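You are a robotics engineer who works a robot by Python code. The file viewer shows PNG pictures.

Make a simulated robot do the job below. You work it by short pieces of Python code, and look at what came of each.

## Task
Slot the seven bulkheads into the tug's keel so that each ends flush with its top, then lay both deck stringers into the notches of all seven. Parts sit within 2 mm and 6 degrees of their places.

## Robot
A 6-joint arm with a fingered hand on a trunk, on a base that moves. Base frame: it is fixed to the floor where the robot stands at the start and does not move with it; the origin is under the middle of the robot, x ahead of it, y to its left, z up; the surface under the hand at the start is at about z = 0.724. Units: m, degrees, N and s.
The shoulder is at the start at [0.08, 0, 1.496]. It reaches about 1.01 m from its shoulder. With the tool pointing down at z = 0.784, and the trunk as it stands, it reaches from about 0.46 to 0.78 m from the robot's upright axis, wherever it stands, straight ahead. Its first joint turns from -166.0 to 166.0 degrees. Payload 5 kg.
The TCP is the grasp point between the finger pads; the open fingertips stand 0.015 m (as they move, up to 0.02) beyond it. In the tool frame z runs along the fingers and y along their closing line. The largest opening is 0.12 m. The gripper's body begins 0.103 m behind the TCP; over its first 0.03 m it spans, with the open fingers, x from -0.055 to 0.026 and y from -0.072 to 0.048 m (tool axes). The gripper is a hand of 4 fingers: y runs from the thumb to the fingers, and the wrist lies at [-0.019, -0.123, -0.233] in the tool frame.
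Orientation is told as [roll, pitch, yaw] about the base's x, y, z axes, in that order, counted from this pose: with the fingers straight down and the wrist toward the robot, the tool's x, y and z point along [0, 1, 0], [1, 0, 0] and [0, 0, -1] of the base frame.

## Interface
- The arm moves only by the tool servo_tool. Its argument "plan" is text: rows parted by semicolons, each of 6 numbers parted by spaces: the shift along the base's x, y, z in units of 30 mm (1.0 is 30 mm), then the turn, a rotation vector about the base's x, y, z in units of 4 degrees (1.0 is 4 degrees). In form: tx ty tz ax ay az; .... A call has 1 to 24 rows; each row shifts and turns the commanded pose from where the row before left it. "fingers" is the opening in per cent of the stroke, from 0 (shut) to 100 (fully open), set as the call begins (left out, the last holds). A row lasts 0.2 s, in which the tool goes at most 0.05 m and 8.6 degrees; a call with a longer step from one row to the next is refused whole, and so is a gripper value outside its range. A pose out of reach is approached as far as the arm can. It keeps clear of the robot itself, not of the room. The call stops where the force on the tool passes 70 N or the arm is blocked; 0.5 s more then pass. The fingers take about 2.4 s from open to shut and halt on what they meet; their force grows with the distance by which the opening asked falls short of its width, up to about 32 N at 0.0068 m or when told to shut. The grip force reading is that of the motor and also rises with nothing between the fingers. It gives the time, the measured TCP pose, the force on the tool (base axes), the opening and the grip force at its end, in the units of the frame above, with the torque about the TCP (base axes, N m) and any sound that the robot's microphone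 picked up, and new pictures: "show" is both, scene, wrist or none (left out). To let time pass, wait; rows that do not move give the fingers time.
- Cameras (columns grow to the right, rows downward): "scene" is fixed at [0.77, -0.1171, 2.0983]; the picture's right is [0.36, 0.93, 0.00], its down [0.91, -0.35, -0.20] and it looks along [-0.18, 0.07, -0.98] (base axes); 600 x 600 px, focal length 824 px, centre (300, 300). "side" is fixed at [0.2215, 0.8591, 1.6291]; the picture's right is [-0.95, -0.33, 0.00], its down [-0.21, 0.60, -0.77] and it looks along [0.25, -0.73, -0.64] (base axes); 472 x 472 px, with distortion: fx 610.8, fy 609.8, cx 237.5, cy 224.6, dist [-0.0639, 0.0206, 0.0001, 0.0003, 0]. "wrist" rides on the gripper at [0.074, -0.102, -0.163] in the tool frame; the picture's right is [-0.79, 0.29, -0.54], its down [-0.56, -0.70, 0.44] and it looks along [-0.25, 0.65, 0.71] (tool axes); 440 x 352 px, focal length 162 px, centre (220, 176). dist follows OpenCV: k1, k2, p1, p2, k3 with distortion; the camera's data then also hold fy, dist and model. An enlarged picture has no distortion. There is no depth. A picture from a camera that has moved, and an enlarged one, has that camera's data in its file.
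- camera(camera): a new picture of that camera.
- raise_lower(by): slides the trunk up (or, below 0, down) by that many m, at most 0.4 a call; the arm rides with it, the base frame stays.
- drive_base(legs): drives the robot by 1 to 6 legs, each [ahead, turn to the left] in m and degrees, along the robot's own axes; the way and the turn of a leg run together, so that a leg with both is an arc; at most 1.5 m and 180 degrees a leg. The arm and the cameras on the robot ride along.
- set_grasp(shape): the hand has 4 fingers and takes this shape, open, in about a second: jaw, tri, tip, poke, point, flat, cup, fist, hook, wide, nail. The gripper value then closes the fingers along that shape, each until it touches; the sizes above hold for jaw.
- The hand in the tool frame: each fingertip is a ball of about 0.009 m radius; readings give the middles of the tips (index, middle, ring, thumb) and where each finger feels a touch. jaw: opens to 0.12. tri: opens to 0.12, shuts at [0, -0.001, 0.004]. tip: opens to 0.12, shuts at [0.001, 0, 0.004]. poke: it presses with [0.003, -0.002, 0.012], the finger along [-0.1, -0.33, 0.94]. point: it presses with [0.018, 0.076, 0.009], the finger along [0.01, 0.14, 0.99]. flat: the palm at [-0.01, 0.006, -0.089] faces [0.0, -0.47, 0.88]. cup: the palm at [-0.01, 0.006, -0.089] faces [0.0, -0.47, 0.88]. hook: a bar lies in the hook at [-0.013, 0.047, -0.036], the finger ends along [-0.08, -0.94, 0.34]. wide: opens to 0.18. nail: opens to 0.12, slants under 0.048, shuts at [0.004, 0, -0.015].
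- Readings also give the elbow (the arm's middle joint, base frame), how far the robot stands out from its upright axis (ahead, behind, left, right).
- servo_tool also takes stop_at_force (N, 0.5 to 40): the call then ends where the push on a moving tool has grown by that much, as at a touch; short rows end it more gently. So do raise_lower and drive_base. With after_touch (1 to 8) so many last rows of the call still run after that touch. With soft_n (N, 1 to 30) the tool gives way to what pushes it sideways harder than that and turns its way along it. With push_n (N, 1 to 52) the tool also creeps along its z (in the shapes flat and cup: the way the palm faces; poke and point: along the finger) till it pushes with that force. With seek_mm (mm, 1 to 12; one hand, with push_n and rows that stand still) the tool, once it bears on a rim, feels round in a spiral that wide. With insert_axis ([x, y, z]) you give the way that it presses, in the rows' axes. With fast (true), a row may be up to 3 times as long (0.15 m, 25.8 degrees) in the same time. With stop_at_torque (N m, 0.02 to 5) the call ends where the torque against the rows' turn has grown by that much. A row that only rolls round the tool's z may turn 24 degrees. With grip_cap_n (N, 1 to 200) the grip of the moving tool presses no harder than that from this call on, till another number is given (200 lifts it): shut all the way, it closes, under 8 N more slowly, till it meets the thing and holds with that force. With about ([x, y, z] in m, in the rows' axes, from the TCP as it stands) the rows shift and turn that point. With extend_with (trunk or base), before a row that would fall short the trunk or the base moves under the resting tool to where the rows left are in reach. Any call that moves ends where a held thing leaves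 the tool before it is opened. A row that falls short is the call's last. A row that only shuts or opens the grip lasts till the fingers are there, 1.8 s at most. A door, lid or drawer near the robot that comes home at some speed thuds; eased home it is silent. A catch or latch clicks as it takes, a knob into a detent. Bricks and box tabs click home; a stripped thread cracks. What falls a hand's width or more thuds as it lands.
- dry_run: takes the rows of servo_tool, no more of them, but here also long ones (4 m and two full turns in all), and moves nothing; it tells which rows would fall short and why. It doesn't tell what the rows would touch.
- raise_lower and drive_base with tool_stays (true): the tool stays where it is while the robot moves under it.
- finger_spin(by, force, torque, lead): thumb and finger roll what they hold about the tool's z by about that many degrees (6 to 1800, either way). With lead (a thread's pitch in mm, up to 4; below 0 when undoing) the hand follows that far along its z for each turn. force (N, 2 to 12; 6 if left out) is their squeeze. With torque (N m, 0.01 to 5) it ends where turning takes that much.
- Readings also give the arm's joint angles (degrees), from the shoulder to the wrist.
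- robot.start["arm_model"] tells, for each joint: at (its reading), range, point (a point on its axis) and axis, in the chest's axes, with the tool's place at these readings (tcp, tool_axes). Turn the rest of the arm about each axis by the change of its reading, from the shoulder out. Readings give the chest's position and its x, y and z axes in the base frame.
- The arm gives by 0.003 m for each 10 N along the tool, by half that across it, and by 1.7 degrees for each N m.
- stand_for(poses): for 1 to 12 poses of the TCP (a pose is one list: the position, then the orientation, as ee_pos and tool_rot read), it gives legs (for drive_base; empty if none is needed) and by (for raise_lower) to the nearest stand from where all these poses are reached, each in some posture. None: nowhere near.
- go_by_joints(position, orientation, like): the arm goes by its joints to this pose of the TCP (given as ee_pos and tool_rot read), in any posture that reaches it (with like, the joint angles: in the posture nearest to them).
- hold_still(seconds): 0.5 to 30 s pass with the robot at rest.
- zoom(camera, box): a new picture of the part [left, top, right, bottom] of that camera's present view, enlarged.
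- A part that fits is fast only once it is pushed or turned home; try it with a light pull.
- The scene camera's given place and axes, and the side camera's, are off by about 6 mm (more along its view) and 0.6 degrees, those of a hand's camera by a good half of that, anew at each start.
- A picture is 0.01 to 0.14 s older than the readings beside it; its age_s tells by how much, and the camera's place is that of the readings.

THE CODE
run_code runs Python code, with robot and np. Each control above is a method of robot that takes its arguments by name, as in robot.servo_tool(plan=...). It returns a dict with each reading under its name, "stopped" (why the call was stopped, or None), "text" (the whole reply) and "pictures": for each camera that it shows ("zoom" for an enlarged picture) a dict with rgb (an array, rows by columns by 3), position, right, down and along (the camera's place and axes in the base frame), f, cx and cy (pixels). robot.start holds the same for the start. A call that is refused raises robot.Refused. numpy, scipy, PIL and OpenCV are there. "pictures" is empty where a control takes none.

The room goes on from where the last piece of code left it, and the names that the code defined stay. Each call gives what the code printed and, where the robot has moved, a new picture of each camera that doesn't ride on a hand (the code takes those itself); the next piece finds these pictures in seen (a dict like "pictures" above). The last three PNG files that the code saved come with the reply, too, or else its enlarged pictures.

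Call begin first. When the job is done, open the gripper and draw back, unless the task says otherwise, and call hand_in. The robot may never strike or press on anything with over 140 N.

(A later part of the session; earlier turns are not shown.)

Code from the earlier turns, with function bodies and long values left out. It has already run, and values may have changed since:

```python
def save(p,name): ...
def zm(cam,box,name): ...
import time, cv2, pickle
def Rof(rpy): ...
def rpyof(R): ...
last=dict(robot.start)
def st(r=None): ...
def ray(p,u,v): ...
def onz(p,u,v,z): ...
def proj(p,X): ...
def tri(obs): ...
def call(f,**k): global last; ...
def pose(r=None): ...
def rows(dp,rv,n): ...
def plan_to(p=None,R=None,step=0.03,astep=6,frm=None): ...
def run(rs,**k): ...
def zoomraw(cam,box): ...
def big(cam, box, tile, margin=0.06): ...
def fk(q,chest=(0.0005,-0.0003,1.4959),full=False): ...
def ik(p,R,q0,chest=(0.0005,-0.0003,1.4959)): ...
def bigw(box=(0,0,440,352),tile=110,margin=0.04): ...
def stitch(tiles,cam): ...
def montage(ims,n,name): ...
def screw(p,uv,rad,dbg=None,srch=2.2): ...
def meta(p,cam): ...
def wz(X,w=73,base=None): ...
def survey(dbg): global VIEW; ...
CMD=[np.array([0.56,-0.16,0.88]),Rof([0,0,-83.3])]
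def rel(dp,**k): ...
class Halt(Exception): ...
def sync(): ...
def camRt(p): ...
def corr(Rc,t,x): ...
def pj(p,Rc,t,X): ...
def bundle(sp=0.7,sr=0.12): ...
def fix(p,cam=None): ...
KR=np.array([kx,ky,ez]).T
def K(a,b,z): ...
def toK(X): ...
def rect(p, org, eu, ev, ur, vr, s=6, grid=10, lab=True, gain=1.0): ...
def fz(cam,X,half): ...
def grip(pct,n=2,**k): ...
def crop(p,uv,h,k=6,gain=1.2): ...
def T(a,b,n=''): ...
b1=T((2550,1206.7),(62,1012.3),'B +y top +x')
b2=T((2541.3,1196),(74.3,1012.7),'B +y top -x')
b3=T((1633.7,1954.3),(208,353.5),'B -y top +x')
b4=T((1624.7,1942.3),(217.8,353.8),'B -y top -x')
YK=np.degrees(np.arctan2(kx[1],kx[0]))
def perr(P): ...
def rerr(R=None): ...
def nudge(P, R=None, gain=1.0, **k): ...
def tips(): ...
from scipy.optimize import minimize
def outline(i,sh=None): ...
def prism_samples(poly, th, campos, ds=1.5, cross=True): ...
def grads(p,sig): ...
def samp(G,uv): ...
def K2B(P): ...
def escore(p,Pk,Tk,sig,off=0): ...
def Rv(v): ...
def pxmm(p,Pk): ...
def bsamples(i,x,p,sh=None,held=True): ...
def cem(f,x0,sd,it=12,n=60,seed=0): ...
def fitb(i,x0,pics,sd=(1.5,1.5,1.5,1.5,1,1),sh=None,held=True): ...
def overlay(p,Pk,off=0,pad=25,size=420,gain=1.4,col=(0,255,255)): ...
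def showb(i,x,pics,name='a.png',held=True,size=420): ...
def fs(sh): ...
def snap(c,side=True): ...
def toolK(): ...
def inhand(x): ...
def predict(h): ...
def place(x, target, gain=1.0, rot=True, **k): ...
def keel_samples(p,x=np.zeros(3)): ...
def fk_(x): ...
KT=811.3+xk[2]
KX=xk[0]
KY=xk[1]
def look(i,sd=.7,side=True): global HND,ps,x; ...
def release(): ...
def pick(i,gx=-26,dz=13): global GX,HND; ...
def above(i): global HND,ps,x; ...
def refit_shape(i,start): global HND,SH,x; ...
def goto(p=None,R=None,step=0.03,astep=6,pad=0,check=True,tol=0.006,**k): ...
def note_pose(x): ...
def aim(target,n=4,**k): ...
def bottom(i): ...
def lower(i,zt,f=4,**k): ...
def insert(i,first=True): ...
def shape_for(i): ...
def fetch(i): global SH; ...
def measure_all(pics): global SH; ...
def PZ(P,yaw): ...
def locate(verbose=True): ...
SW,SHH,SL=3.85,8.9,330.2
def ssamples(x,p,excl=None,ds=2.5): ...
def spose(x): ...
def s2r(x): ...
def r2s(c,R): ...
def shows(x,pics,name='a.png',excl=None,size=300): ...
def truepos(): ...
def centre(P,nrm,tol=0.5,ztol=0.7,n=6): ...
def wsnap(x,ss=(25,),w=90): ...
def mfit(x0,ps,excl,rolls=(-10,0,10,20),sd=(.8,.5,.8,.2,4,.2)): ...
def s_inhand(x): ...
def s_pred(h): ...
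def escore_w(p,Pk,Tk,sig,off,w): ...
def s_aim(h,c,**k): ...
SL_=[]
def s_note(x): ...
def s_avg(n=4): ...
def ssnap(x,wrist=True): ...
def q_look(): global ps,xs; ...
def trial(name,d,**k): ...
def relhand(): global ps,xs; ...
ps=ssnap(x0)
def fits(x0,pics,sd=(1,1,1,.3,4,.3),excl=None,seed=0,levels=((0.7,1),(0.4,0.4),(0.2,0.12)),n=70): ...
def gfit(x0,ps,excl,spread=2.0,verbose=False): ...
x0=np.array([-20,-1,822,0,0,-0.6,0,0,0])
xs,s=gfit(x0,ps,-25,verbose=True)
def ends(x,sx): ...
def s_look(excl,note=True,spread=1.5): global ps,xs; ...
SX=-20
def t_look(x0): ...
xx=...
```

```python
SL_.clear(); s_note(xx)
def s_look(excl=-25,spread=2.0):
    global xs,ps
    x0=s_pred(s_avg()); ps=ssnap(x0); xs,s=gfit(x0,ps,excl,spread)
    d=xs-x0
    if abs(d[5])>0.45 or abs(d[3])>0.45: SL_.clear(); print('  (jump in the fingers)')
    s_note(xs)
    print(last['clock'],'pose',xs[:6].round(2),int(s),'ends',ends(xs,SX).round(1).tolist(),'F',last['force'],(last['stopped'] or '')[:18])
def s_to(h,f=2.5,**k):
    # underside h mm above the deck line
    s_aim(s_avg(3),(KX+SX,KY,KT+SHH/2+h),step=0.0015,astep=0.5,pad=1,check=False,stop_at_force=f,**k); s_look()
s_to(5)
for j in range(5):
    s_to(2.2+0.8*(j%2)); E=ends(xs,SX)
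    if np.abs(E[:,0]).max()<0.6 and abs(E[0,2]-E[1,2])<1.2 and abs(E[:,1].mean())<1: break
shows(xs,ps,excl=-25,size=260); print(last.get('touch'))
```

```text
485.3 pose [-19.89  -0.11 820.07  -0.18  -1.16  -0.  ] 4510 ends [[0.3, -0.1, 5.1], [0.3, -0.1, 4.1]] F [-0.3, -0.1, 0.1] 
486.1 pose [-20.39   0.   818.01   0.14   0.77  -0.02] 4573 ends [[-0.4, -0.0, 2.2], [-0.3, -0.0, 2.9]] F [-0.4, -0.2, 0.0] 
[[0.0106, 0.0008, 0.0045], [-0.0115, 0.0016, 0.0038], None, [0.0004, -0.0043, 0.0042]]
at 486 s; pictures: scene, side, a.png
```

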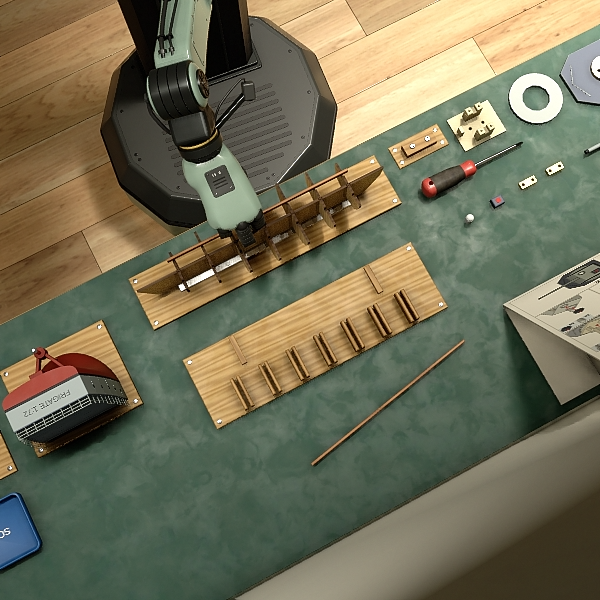

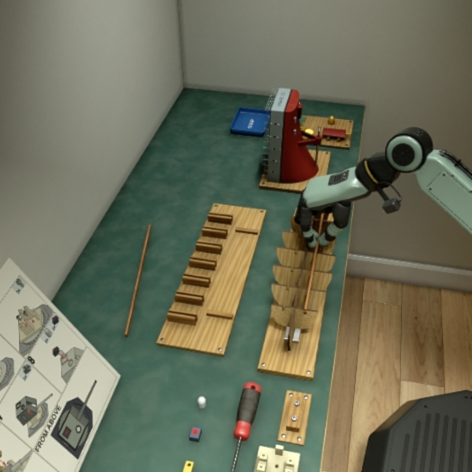

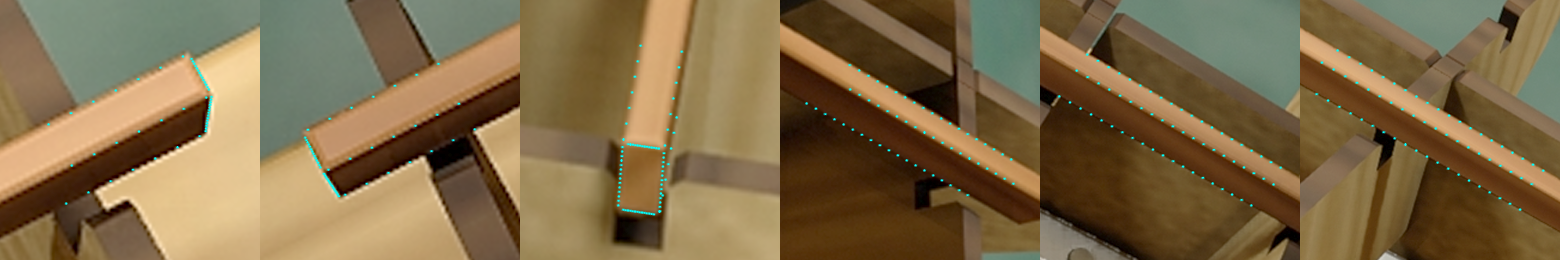

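```python
s_to(-2.0,f=2.0); print(last.get('touch'))
if not last['stopped']:
    s_to(-4.5,f=2.0); print(last.get('touch'))
shows(xs,ps,excl=-25,size=260)
```

```text
(jump in the fingers)
487.1 pose [-19.61   0.07 813.12   0.77  -1.7   -0.21] 4463 ends [[0.0, 0.1, -4.4], [1.2, 0.1, -0.3]] F [-0.1, 0.3, 0.4] 
[[0.0111, 0.0006, 0.0041], [-0.0124, 0.0014, 0.0035], None, [-0.0004, -0.0026, 0.0039]]
STOPPED stopped in row 5: the force on the tool changed by as much as was asked; the commanded pose now lies on the row's line, as far along as the tool got
  (jump in the fingers)
488.7 pose [-20.35  -0.56 810.88  -1.15  -1.16  -0.09] 4441 ends [[-0.4, -0.6, -1.5], [0.1, -0.7, -7.7]] F [-1.2, -0.7, 1.0] stopped in row 5: 
[[0.0111, 0.0001, 0.0038], [-0.0123, 0.0052, 0.0053], None, [-0.0006, -0.0028, 0.0036]]
at 489 s; pictures: scene, side, a.png
```

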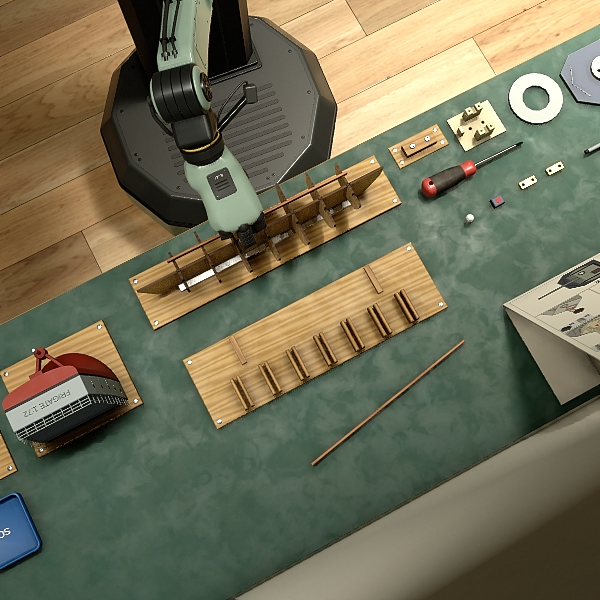

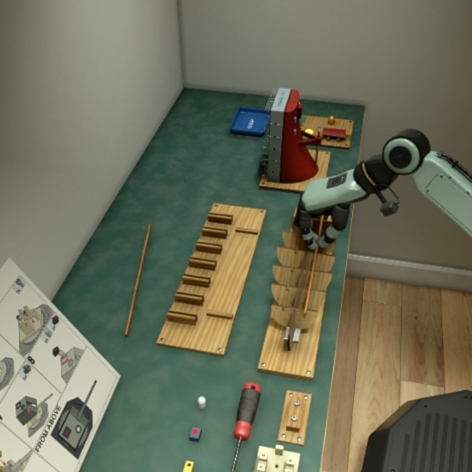

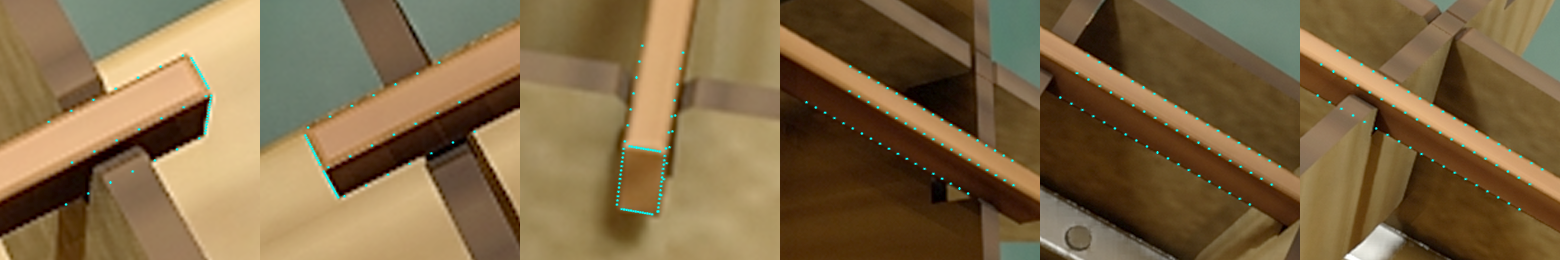

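```python
r=grip(5.5,4,stop_at_force=12); st(); print(tips(),r.get('touch'))
def s_free(x0=None,excl=-25,wrist=True):
    global xs,ps
    best=None; ps=ssnap(np.array([KX+SX,xs[1],807,0,0,0,0,0,0]),wrist)
    for j,xx in enumerate(([KX+SX,xs[1],805.5,0,0,0],xs[:6],[KX+SX,xs[1],808.5,-1,0,0],[KX+SX,xs[1],808.5,1,0,0],[KX+SX,xs[1],809,0,0,0])):
        o=fits(np.r_[xx,0,0,0],ps,sd=(.3,.8,1,.3,1.5,.08),excl=excl,seed=j,n=50)
        if best is None or o[1]>best[1]: best=o
    xs=best[0]; print('pose',xs[:6].round(2),int(best[1]),'ends',ends(xs,SX).round(1).tolist())
s_free(); shows(xs,ps,excl=-25,size=260)
```

```text
t 490.3 pos [0.3748, -0.0618, 0.8208] rot [-0.6, -3.8, 4.5] F [-3.6, -0.3, 2.0] M [0.0, 0.0, -0.02] w 0.0054 gf 0.0 stop None
[[10.2, 10.1, 4.7], [-12.4, 11.5, 3.9], [-32.8, -5.3, -78.0], [-1.2, -12.4, 4.4]] [[0.0088, 0.0169, 0.0099], [-0.0119, 0.0182, 0.0098], None, None]
pose [-20.12  -0.64 806.69  -0.08  -1.52   0.01] 4436 ends [[0.1, -0.7, -8.6], [0.0, -0.7, -9.0]]
at 490 s; pictures: scene, side, a.png
```

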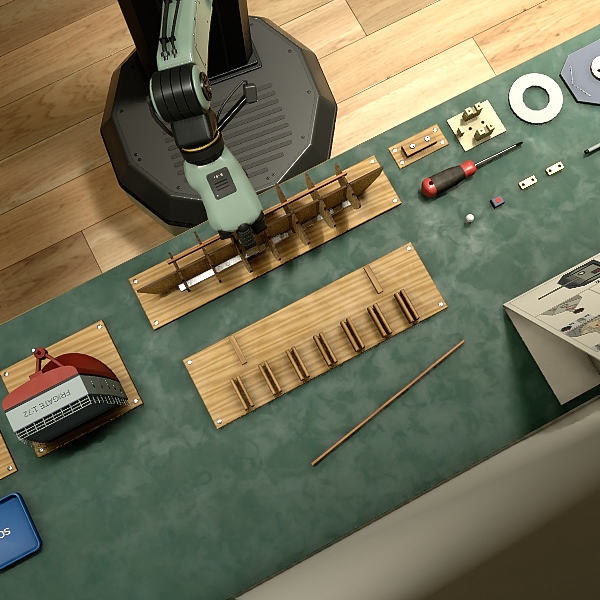

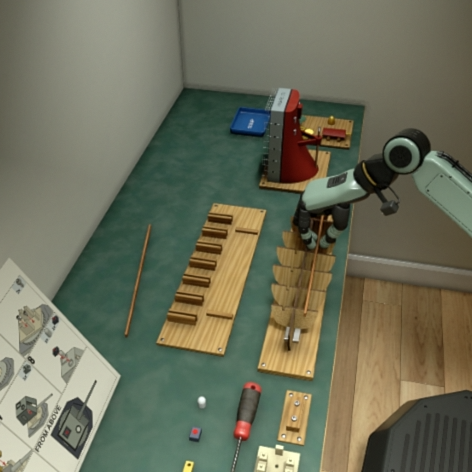

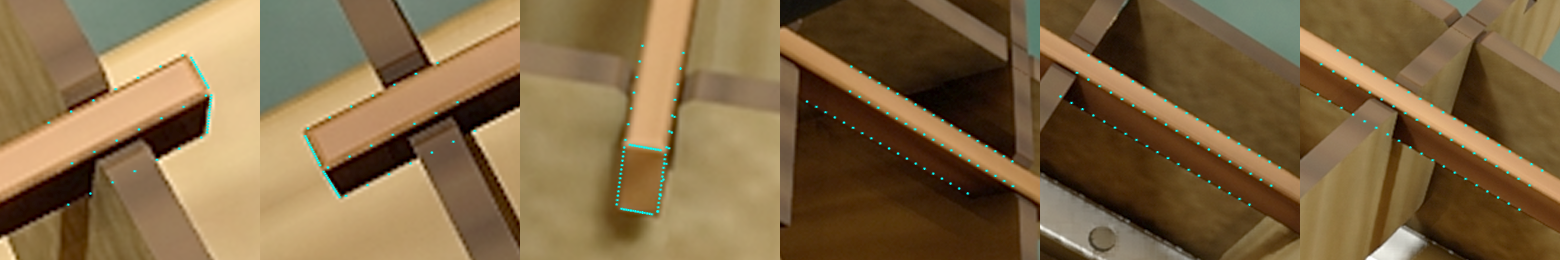

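```python
r=rel([0,0,0.012],step=0.002,check=False); st(); print(r.get('touch'))
rel([0,0,0.04],step=0.015); grip(15,5)
B0=(b1+b2)/2; B1=(b3+b4)/2; dB=(B0-B1)/np.linalg.norm(B0-B1); yawB=np.degrees(np.arctan2(-dB[0],dB[1])); cB=(B0+B1)/2; gB=cB-26*dB; print(cB,yawB,gB,K(*gB))
RBb=Rof([0,0,YK+yawB])
ch=np.array(last['chest position'])
for z in (735,800):
    for dz in (0,-0.04): print(z,dz,ik(K(gB[0],gB[1],z),RBb,last['joint angles'],ch+[0,0,dz]))
goto(K(230,10,860),RBb,step=0.025)
s_free(excl=None,wrist=False); xA=xs.copy()
p=fz('side',K(-10,156,805),14); p2=fz('side',K(-10,-156,805),14)
montage([rect(p,[0,158,0],[1,0,0],[0,0,1],(-35,5),(790,822),s=14,grid=5),rect(p,[0,164.4,0],[1,0,0],[0,0,1],(-35,5),(790,822),s=14,grid=5),rect(p2,[0,-154,0],[1,0,0],[0,0,1],(-35,5),(790,822),s=14,grid=5)],3,'a.png')
```

```text
t 492.1 pos [0.3743, -0.0621, 0.8322] rot [-0.7, -3.6, 4.4] F [-0.2, 0.7, 0.2] M [0.02, 0.0, 0.01] w 0.0061 gf 0.0 stop None
None
[341.18846717  53.02083954 728.72569546] 10.732846100991152 [346.03044257  27.47568757 728.7477119 ] [0.73246515 0.03151738 0.72874771]
735 0 (array([  2.24211585,  48.40468665,   0.        ,  24.69583949,  18.69069548, -39.25426063, -30.62769623]), np.float64(6.993873675689013e-11))
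735 -0.04 (array([  2.24213987,  43.67694013,   0.        ,  41.11061853,  15.24831475, -50.4406308 , -25.79670133]), np.float64(8.820645304743124e-12))
800 0 (array([  2.242189  ,  42.63728559,   0.        ,  47.3382656 ,  14.25032334, -55.45804519, -24.14189523]), np.float64(2.7392014269488275e-13))
800 -0.04 (array([  2.24228588,  42.17829324,   0.        ,  54.91924903,  13.22917251, -62.3769677 , -22.16750673]), np.float64(3.006178738203279e-11))
pose [-19.86  -0.67 807.62  -0.47  -1.77   0.12] 3327 ends [[0.7, -0.7, -6.6], [0.0, -0.7, -9.1]]
at 497 s; pictures: scene, side, a.png
```

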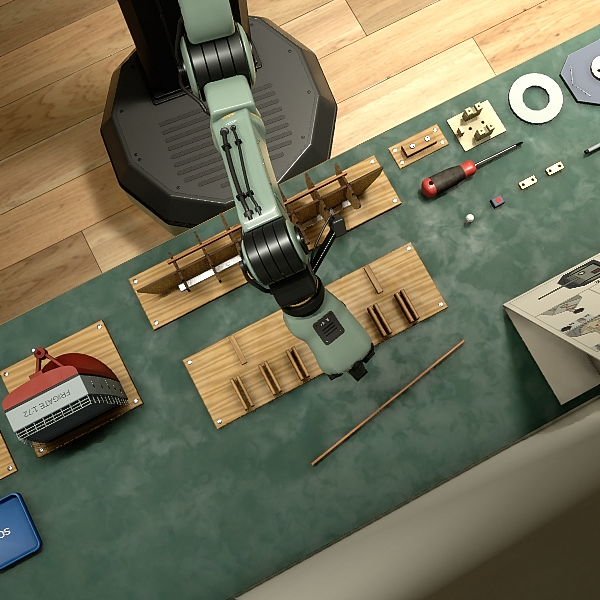

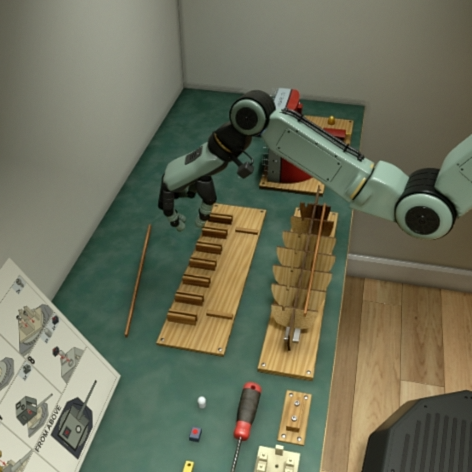

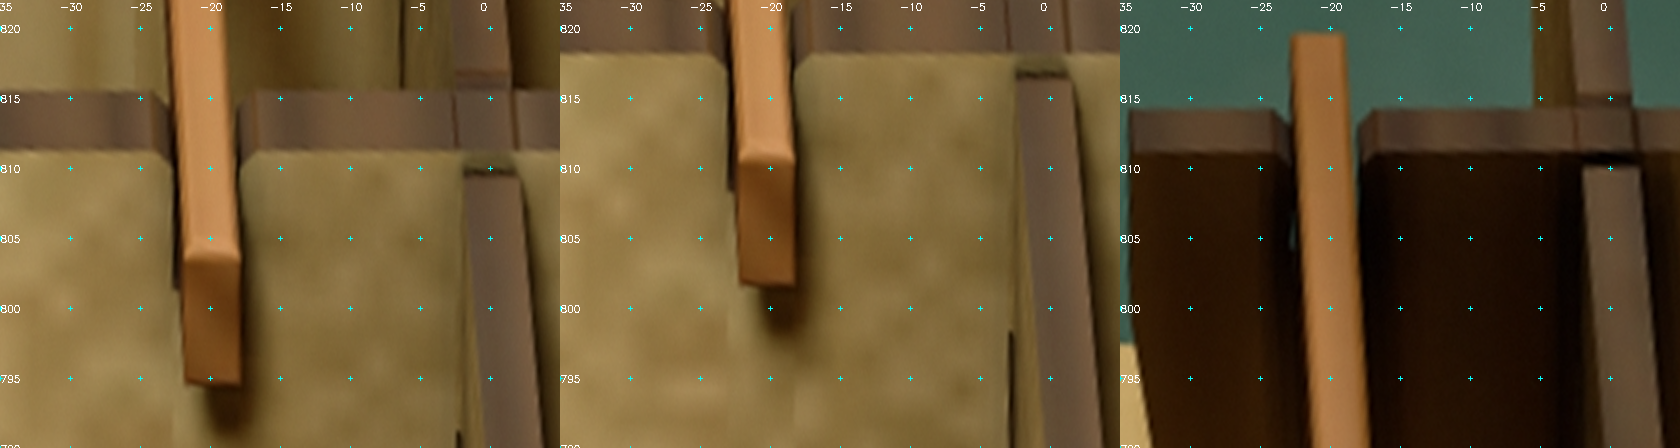

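```python
call(robot.raise_lower,by=-0.04); sync(); st()
nB=np.array([dB[1],-dB[0],0]); gBt=gB+1.5*nB
goto(K(gBt[0],gBt[1],800),RBb,step=0.02); goto(K(gBt[0],gBt[1],756),step=0.01,pad=2)
xs=np.r_[cB[0],cB[1],724.4,0,0,yawB,0,0,0]
def relB():
    global xs,ps
    ps=ssnap(xs); xs,s=max((fits(xs,ps,sd=(.4,.3,.4,.08,1,.1),excl=-26,seed=j) for j in range(2)),key=lambda a:a[1]); R=Rv([0,0,xs[5]])
    b=(toK(last['ee_pos'])+xs[6:9]-xs[:3])@R; c=(toK(last['ee_pos'])-xs[:3])@R
    print('stringer',xs[:6].round(2),int(s),'hand rel',b.round(2),'read',c.round(2),'cmd',((toK(CMD[0])-xs[:3])@R).round(2),rerr(RBb)); return b
e=relB()
goto(CMD[0]+KR@(Rv([0,0,yawB])@(np.array([1.5,-26,16])-e))/1000,step=0.002,pad=2,stop_at_force=2,check=False); e=relB(); print(tips()); shows(xs,ps,excl=-26,size=260)
```

```text
t 498.4 pos [0.6217, 0.0035, 0.8204] rot [0.2, -0.3, 17.6] F [0.6, 0.9, 0.7] M [0.0, -0.01, 0.0] w 0.0177 gf 0.1 stop None
stringer [341.19  53.13 724.18   0.07   0.41  10.72] 3684 hand rel [  1.25 -26.48  32.28] read [  0.84 -26.5   31.92] cmd [  1.48 -26.11  31.82] [-0.43  0.12 -0.35]
stringer [341.17  53.1  724.38  -0.01   0.63  10.72] 3675 hand rel [  0.53 -25.26  16.23] read [  0.3  -25.25  16.12] cmd [  1.75 -25.61  15.35] [-0.43  0.12 -0.35]
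[[11.0, 18.4, 4.7], [-11.4, 17.2, 4.5], [-33.2, -8.1, -65.3], [-0.2, -19.2, 4.1]]
at 504 s; pictures: scene, side, a.png
```

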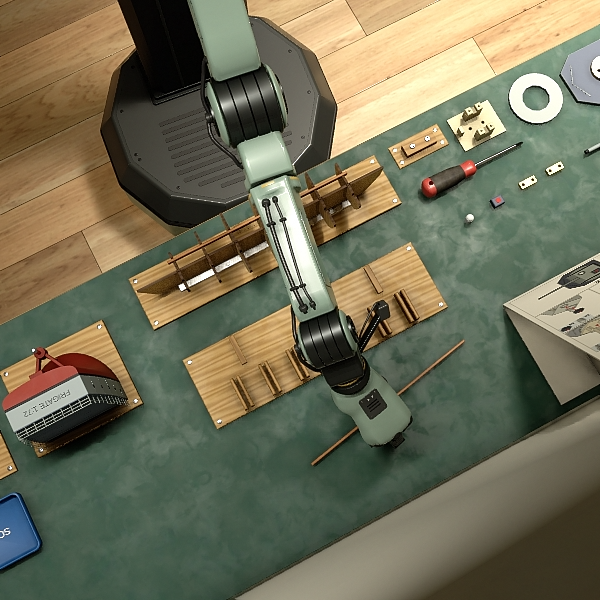

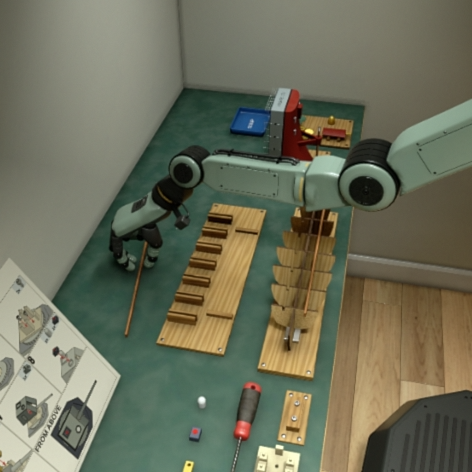

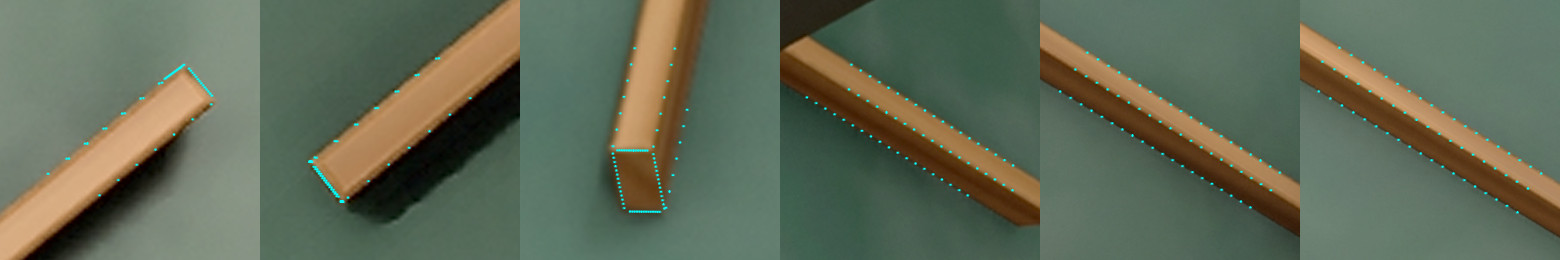

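```python
grip(10,3)
r=goto(CMD[0]+KR@(Rv([0,0,yawB])@np.array([0.5,0,-8]))/1000,step=0.0007,pad=1,stop_at_force=2.5,check=False); st(); print(r.get('touch'),tips()); e=relB()
r=call(robot.hold_still,seconds=0.6); print(r['force'],r.get('touch'))
p=fz('side',K(*gB),20); Rb=Rv([0,0,yawB])
montage([rect(p,gB*[1,1,0]+12*dB*[1,1,0],Rb[:,0],[0,0,1],(-35,35),(710,765),s=9,grid=5,gain=1.4),fix(wz(K(*gB),60))['rgb']],2,'a.png')
```

```text
STOPPED stopped in row 9: the force on the tool changed by as much as was asked; the commanded pose now lies on the row's line, as far along as the tool got
t 507.6 pos [0.7321, 0.0335, 0.7361] rot [-0.4, 0.2, 17.1] F [-0.6, -0.5, 1.2] M [0.01, 0.0, 0.02] w 0.0117 gf 0.0 stop stopped in row 9: the force on the tool changed by as much as was asked; the commanded pose now lies on the row's line, as far along as the tool got
[[0.0111, 0.016, 0.0157], None, None, None] [[11.4, 16.0, 5.0], [-11.0, 15.4, 4.6], [-32.7, -7.9, -64.6], [0.3, -15.9, 2.7]]
stringer [341.19  53.1  724.08   0.09   0.49  10.71] 3686 hand rel [  1.18 -23.41  12.06] read [  0.24 -24.08  12.02] cmd [  1.96 -25.6   12.13] [-0.43  0.12 -0.35]
[0.4, 0.3, -0.4] [[0.0074, 0.0172, 0.015], None, None, None]
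at 508 s; pictures: scene, side, a.png
```

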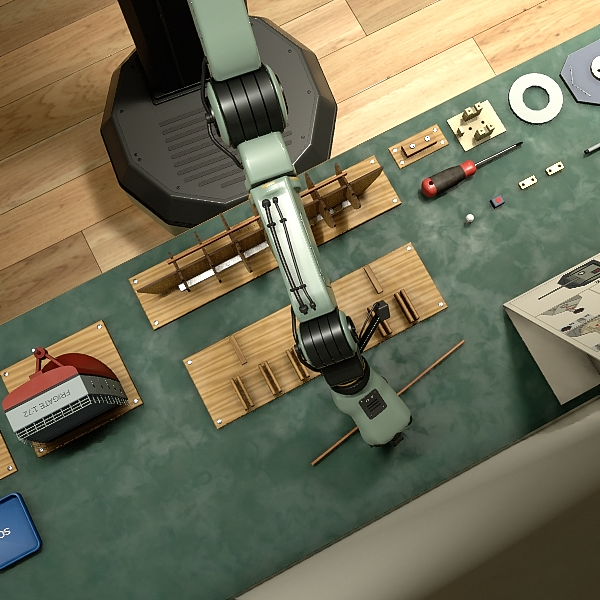

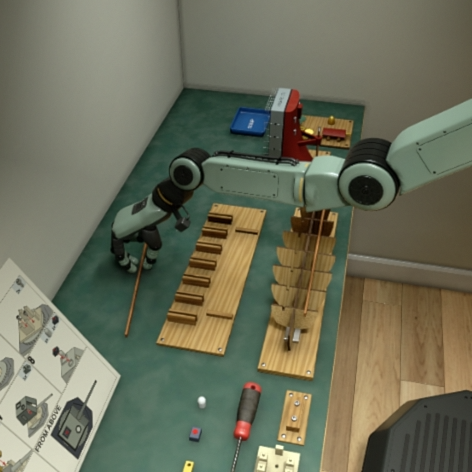

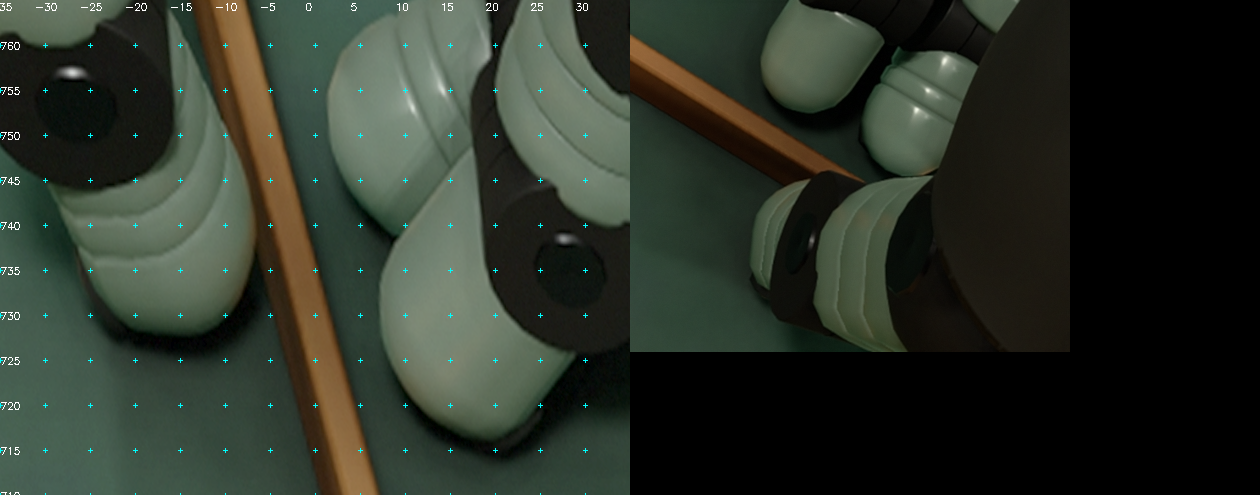

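```python
r=grip(0,12,grip_cap_n=6); st(); print(tips(),r.get('touch'))
x0=xs.copy(); x0[2]=724.4; ps=ssnap(x0)
out=[]
for j,(ro,dy) in enumerate([(a,b) for a in(-14,0,14) for b in(-2,0,2)]):
    xx=x0.copy(); xx[4]=ro; xx[5]+=dy; out.append(fits(xx,ps,sd=(1,.5,.5,.2,4,.6),excl=-25,seed=j,n=45))
out.sort(key=lambda a:-a[1])
for xx,s in out[:4]: print(xx.round(2),int(s))
xs=out[0][0]; shows(xs,ps,excl=-25,size=260)
```

```text
t 510.9 pos [0.7323, 0.0335, 0.736] rot [-0.4, 0.2, 17.1] F [-0.2, 0.3, 0.6] M [0.01, 0.0, -0.01] w 0.0014 gf 6.1 stop None
[[10.6, 6.3, 4.2], [-10.7, 7.4, 3.9], [-33.3, -4.1, -77.7], [-0.6, -10.8, 3.4]] [[0.0107, 0.0009, 0.006], [-0.0117, 0.0, 0.0051], None, [0.0006, -0.0036, 0.006]]
[341.46  52.8  724.29   0.09  -8.58  10.56   1.16   0.46  -0.37] 3891
[341.47  52.8  724.25   0.09  -8.58  10.56   1.     0.68  -0.19] 3891
[341.47  52.79 724.26   0.1   -8.56  10.56   0.96   0.73  -0.13] 3890
[341.46  52.79 724.28   0.09  -8.55  10.56   0.67   1.18   0.24] 3888
at 511 s; pictures: scene, side, a.png
```

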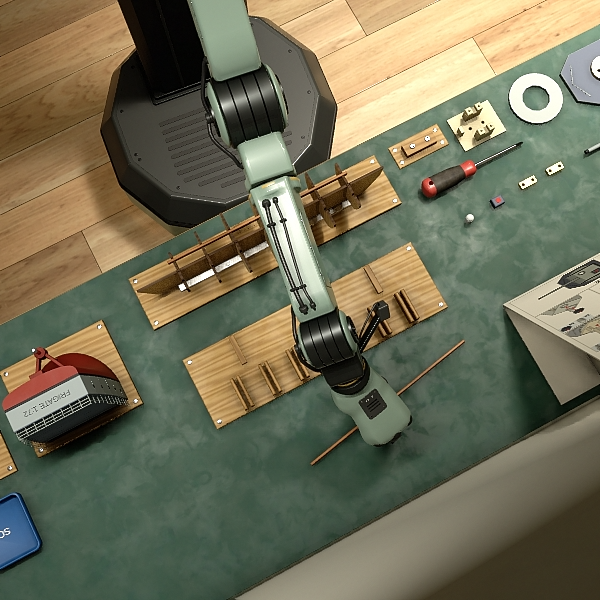

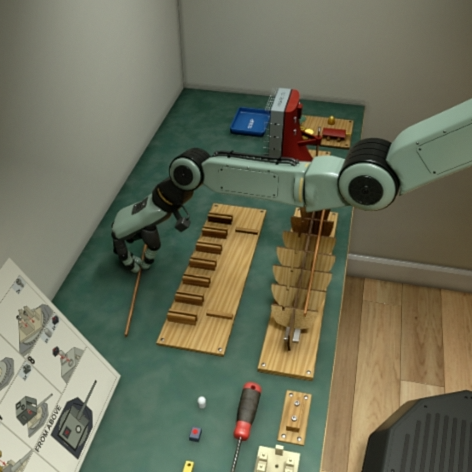

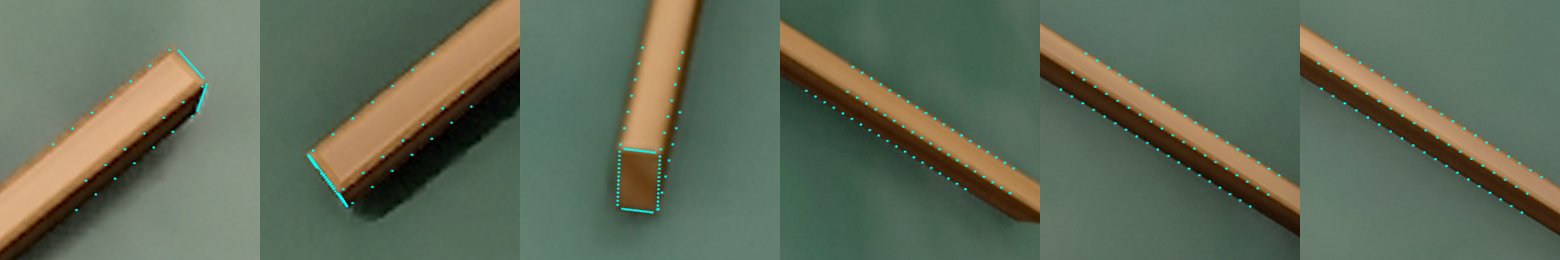

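```python
SL_.clear(); s_note(xs); SX=140
def wide_look(excl=-25):
    global xs,ps
    x0=s_pred(s_avg()); ps=ssnap(x0); out=[]
    for j,(ro,dy,dp) in enumerate([(0,0,0),(-8,0,0),(8,0,0),(0,1.5,0.7),(0,-1.5,-0.7),(0,0,-1),(0,0,1)]):
        xx=x0.copy(); xx[4]+=ro; xx[5]+=dy; xx[3]+=dp; out.append(fits(xx,ps,sd=(1,.8,.9,.3,3,.5),excl=excl,seed=j,n=50))
    xs,s=max(out,key=lambda a:a[1]); SL_.clear(); s_note(xs); print(last['clock'],xs[:6].round(2),int(s),last['gripper_force'],last.get('touch'))
rel([0,0,0.004],step=0.001,pad=2,check=False); wide_look()
call(robot.hold_still,seconds=3); wide_look(); shows(xs,ps,excl=-25,size=260)
```

```text
512.3 [341.99  52.58 729.23  -1.18  -9.22  10.38] 3811 6.1 [[0.0117, -0.0005, 0.0066], [-0.0104, 0.0, 0.0045], None, [-0.0007, -0.0044, 0.0061]]
515.3 [342.91  53.19 724.49  -0.05 -32.01  10.91] 4271 6.1 None
at 515 s; pictures: scene, side, a.png
```

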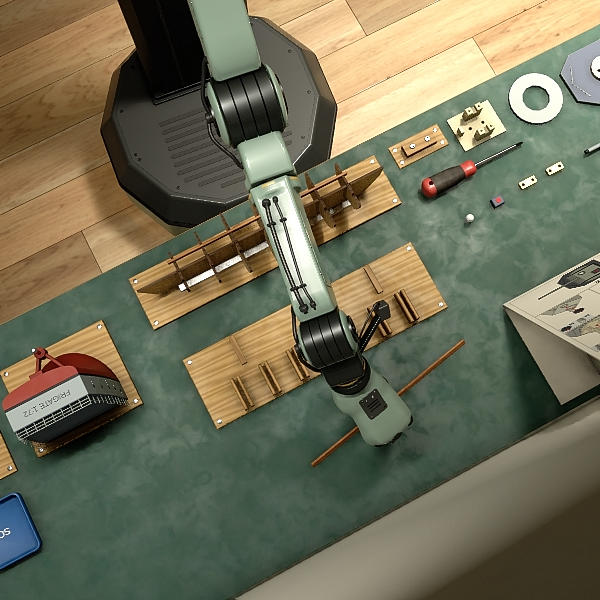

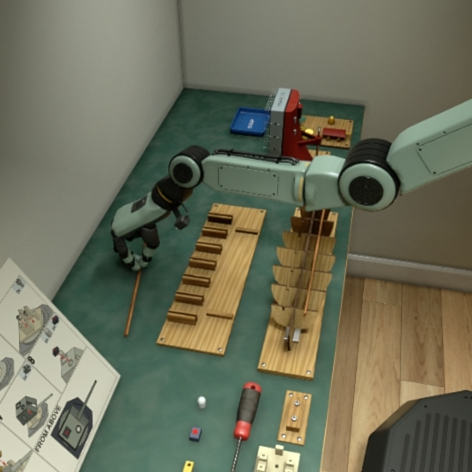

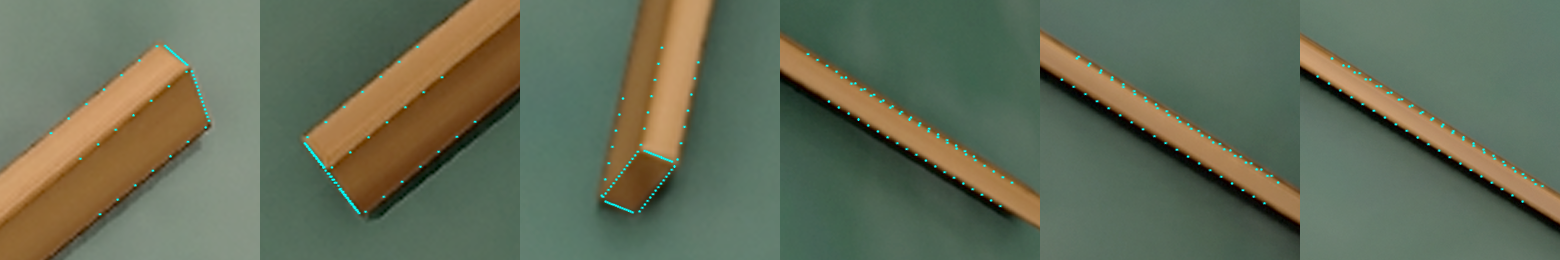

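```python
ps=ssnap(xs); out=[]
for j,(ro,dx,dz) in enumerate([(-32,0,0),(-45,-1,-0.5),(-90,-5,-3)]):
    xx=xs.copy(); xx[4]=ro; xx[0]+=dx; xx[2]+=dz; out.append(fits(xx,ps,sd=(1,.5,.5,.1,3,.3),excl=-25,seed=j,n=50))
for xx,s in out: print(xx.round(2),int(s))
xs=max(out,key=lambda a:a[1])[0]; print(tips(),last['grip_width'],(toK(last['ee_pos'])-xs[:3])@Rv([0,0,xs[5]]))
p=fz('side',K(*gB),20)
montage([rect(p,gB*[1,1,0]+2*dB*[1,1,0],Rb[:,0],[0,0,1],(-35,35),(705,760),s=9,grid=5,gain=1.4),fix(wz(K(*gB),50))['rgb']],2,'a.png')
```

```text
[342.91  53.22 724.61  -0.11 -34.47  10.9    1.32   0.23   0.74] 4213
[342.91  53.22 724.6   -0.1  -34.44  10.9    1.31   0.22   0.74] 4212
[ 343.29   53.3   720.24   -0.07 -110.06   10.95   -0.63    1.93   -4.41] 2977
[[10.9, 4.6, 4.0], [-10.7, 5.2, 4.0], [-33.3, -4.1, -77.7], [0.9, -6.7, 1.8]] 0.0 [ -0.38487595 -23.82336374  15.68548088]
at 515 s; pictures: a.png
```

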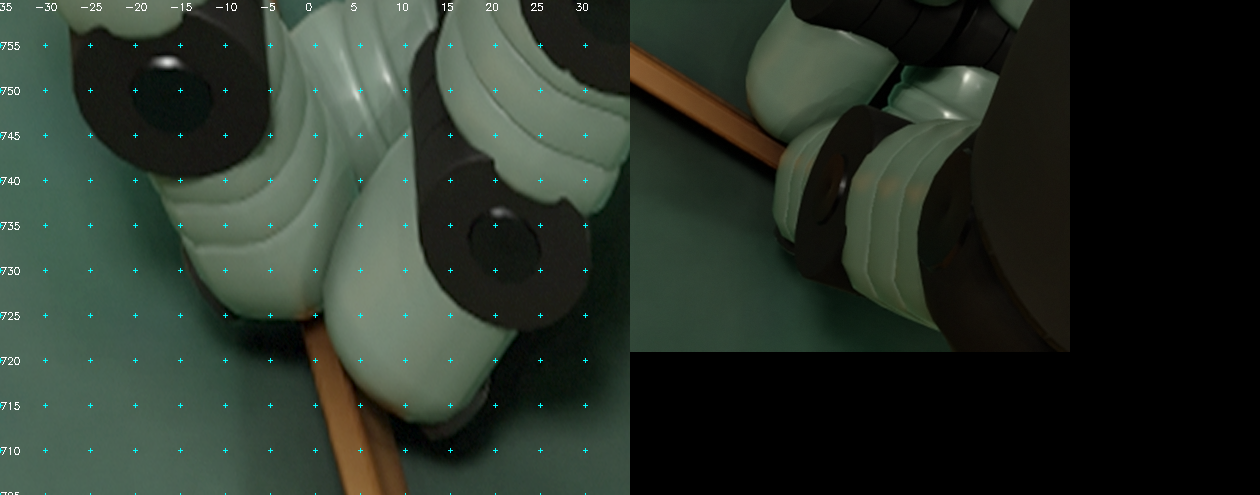

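```python
def roll_look(rolls=(-35,-20,-5,10)):
    global xs,ps
    ps=ssnap(xs); out=[]
    for j,ro in enumerate(rolls):
        xx=xs.copy(); xx[:2]+=nB[:2]*4.8*(np.sin(np.radians(ro))-np.sin(np.radians(xs[4]))); xx[4]=ro; out.append(fits(xx,ps,sd=(1,.5,.4,.1,4,.4),excl=-25,seed=j,n=50))
    xs,s=max(out,key=lambda a:a[1]); print(last['clock'],xs[:6].round(2),int(s),'hand',((toK(last['ee_pos'])+xs[6:9]-xs[:3])@Rv([0,0,xs[5]])).round(1),last['force'],last.get('touch'))
r=goto(CMD[0]+KR@(nB*2.8+[0,0,-0.4])/1000,step=0.001,pad=2,stop_at_force=4,check=False); roll_look(); shows(xs,ps,excl=-25,size=260)
```

```text
516.5 [344.59  53.53 724.31   0.   -17.36  10.9 ] 4580 hand [  0.2 -24.1  15.5] [-0.5, 0.0, 1.2] [None, None, None, [0.0005, -0.0019, 0.0056]]
at 517 s; pictures: scene, side, a.png
```

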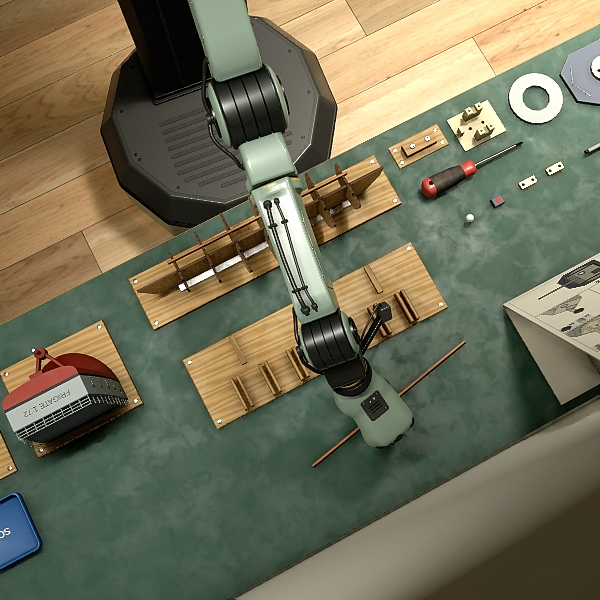

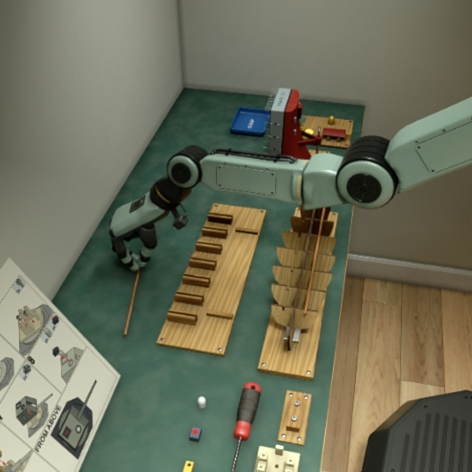

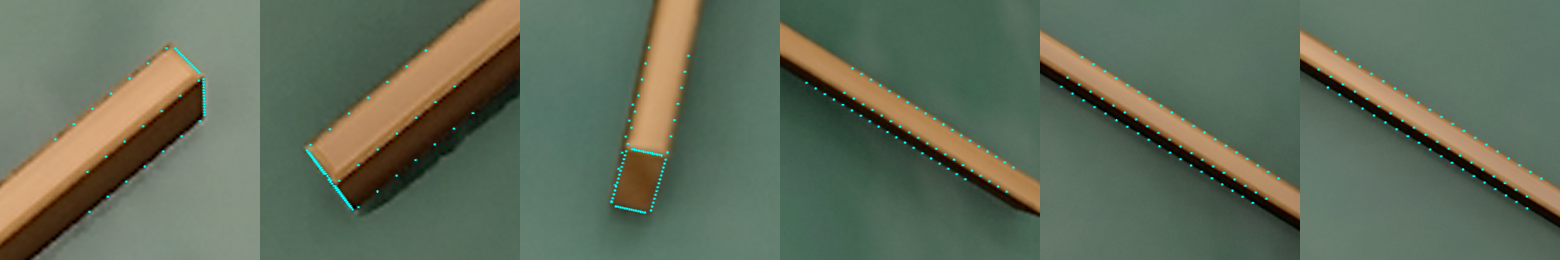

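```python
r=goto(CMD[0]+KR@(nB*2.7)/1000,step=0.001,pad=2,stop_at_force=4,check=False); roll_look((-15,-5,5)); shows(xs,ps,excl=-25,size=260)
```

```text
517.7 [345.94  53.92 724.13   0.03   0.26  10.92] 3736 hand [  3.3 -22.9  16.3] [-0.2, 0.2, 1.2] None
at 518 s; pictures: scene, side, a.png
```

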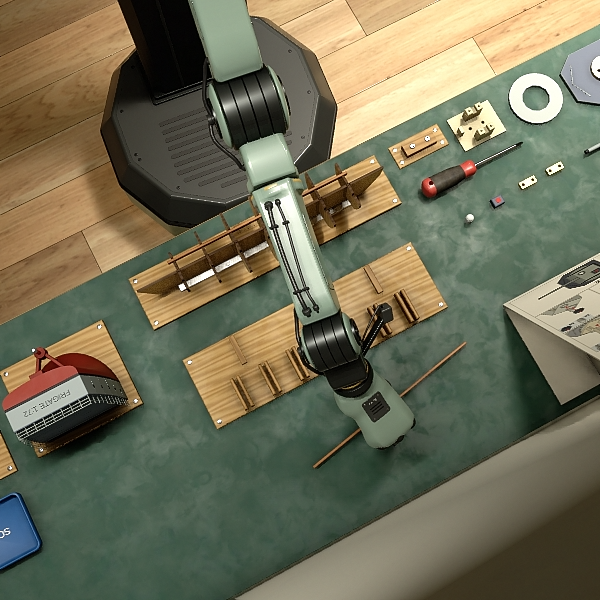

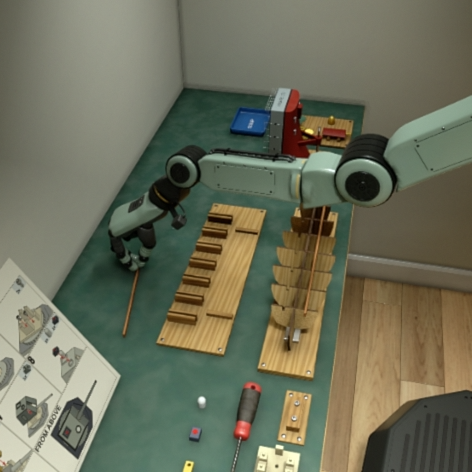

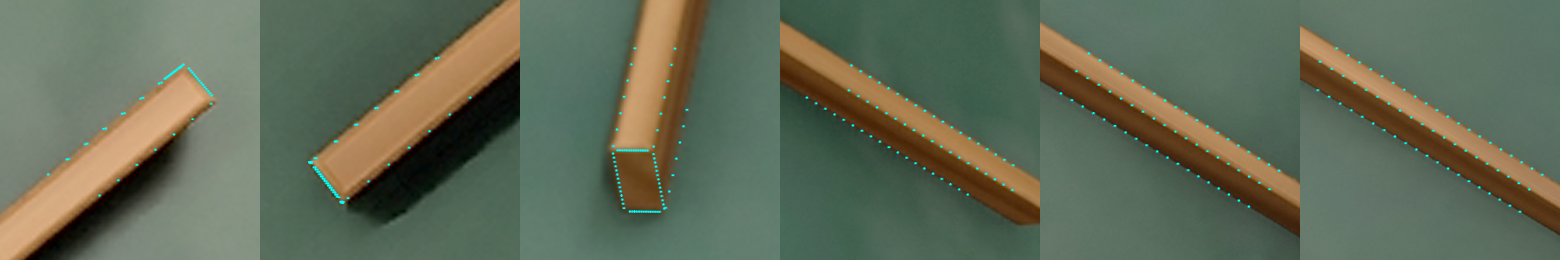

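```python
xB=xs.copy()
rel([0,0,0.012],step=0.003,check=False); grip(15,5); rel([0,0,0.04],step=0.01)
call(robot.set_grasp,shape='nail'); ims=[]
for pc in (12,3.3):
    r=grip(pc,10); print(r['grip_width'],tips())
    t=toolK()[0]; p=fz('side',K(*(t+[0,0,15])),20)
    ims.append(rect(p,t,Rb[:,0],[0,0,1],(-35,35),(-15,45),s=9,grid=5,gain=1.6))
    pw=fix(wz(K(*(t+[0,0,12])),50)); ims.append(cv2.resize(np.clip(255*(pw['rgb']/255.)**(1/1.6),0,255).astype(np.uint8),(630,504)))
montage(ims,2,'a.png')
ps=ssnap(xB,False); xs,s=fits(xB,ps,sd=(.4,.4,.4,.05,1,.1),excl=-25); print(xs.round(2))
```

```text
0.0136 [[5.2, 15.9, -14.7], [-12.0, -3.8, -56.1], [-33.5, -7.5, -66.2], [2.9, -18.3, -16.1]]
0.0044 [[4.9, 11.2, -14.6], [-10.5, -3.7, -55.8], [-32.5, -8.1, -64.6], [2.4, -11.7, -16.8]]
[345.94  53.9  724.33  -0.04   0.69  10.91   0.    -0.    -0.  ]
at 531 s; pictures: scene, side, a.png
```

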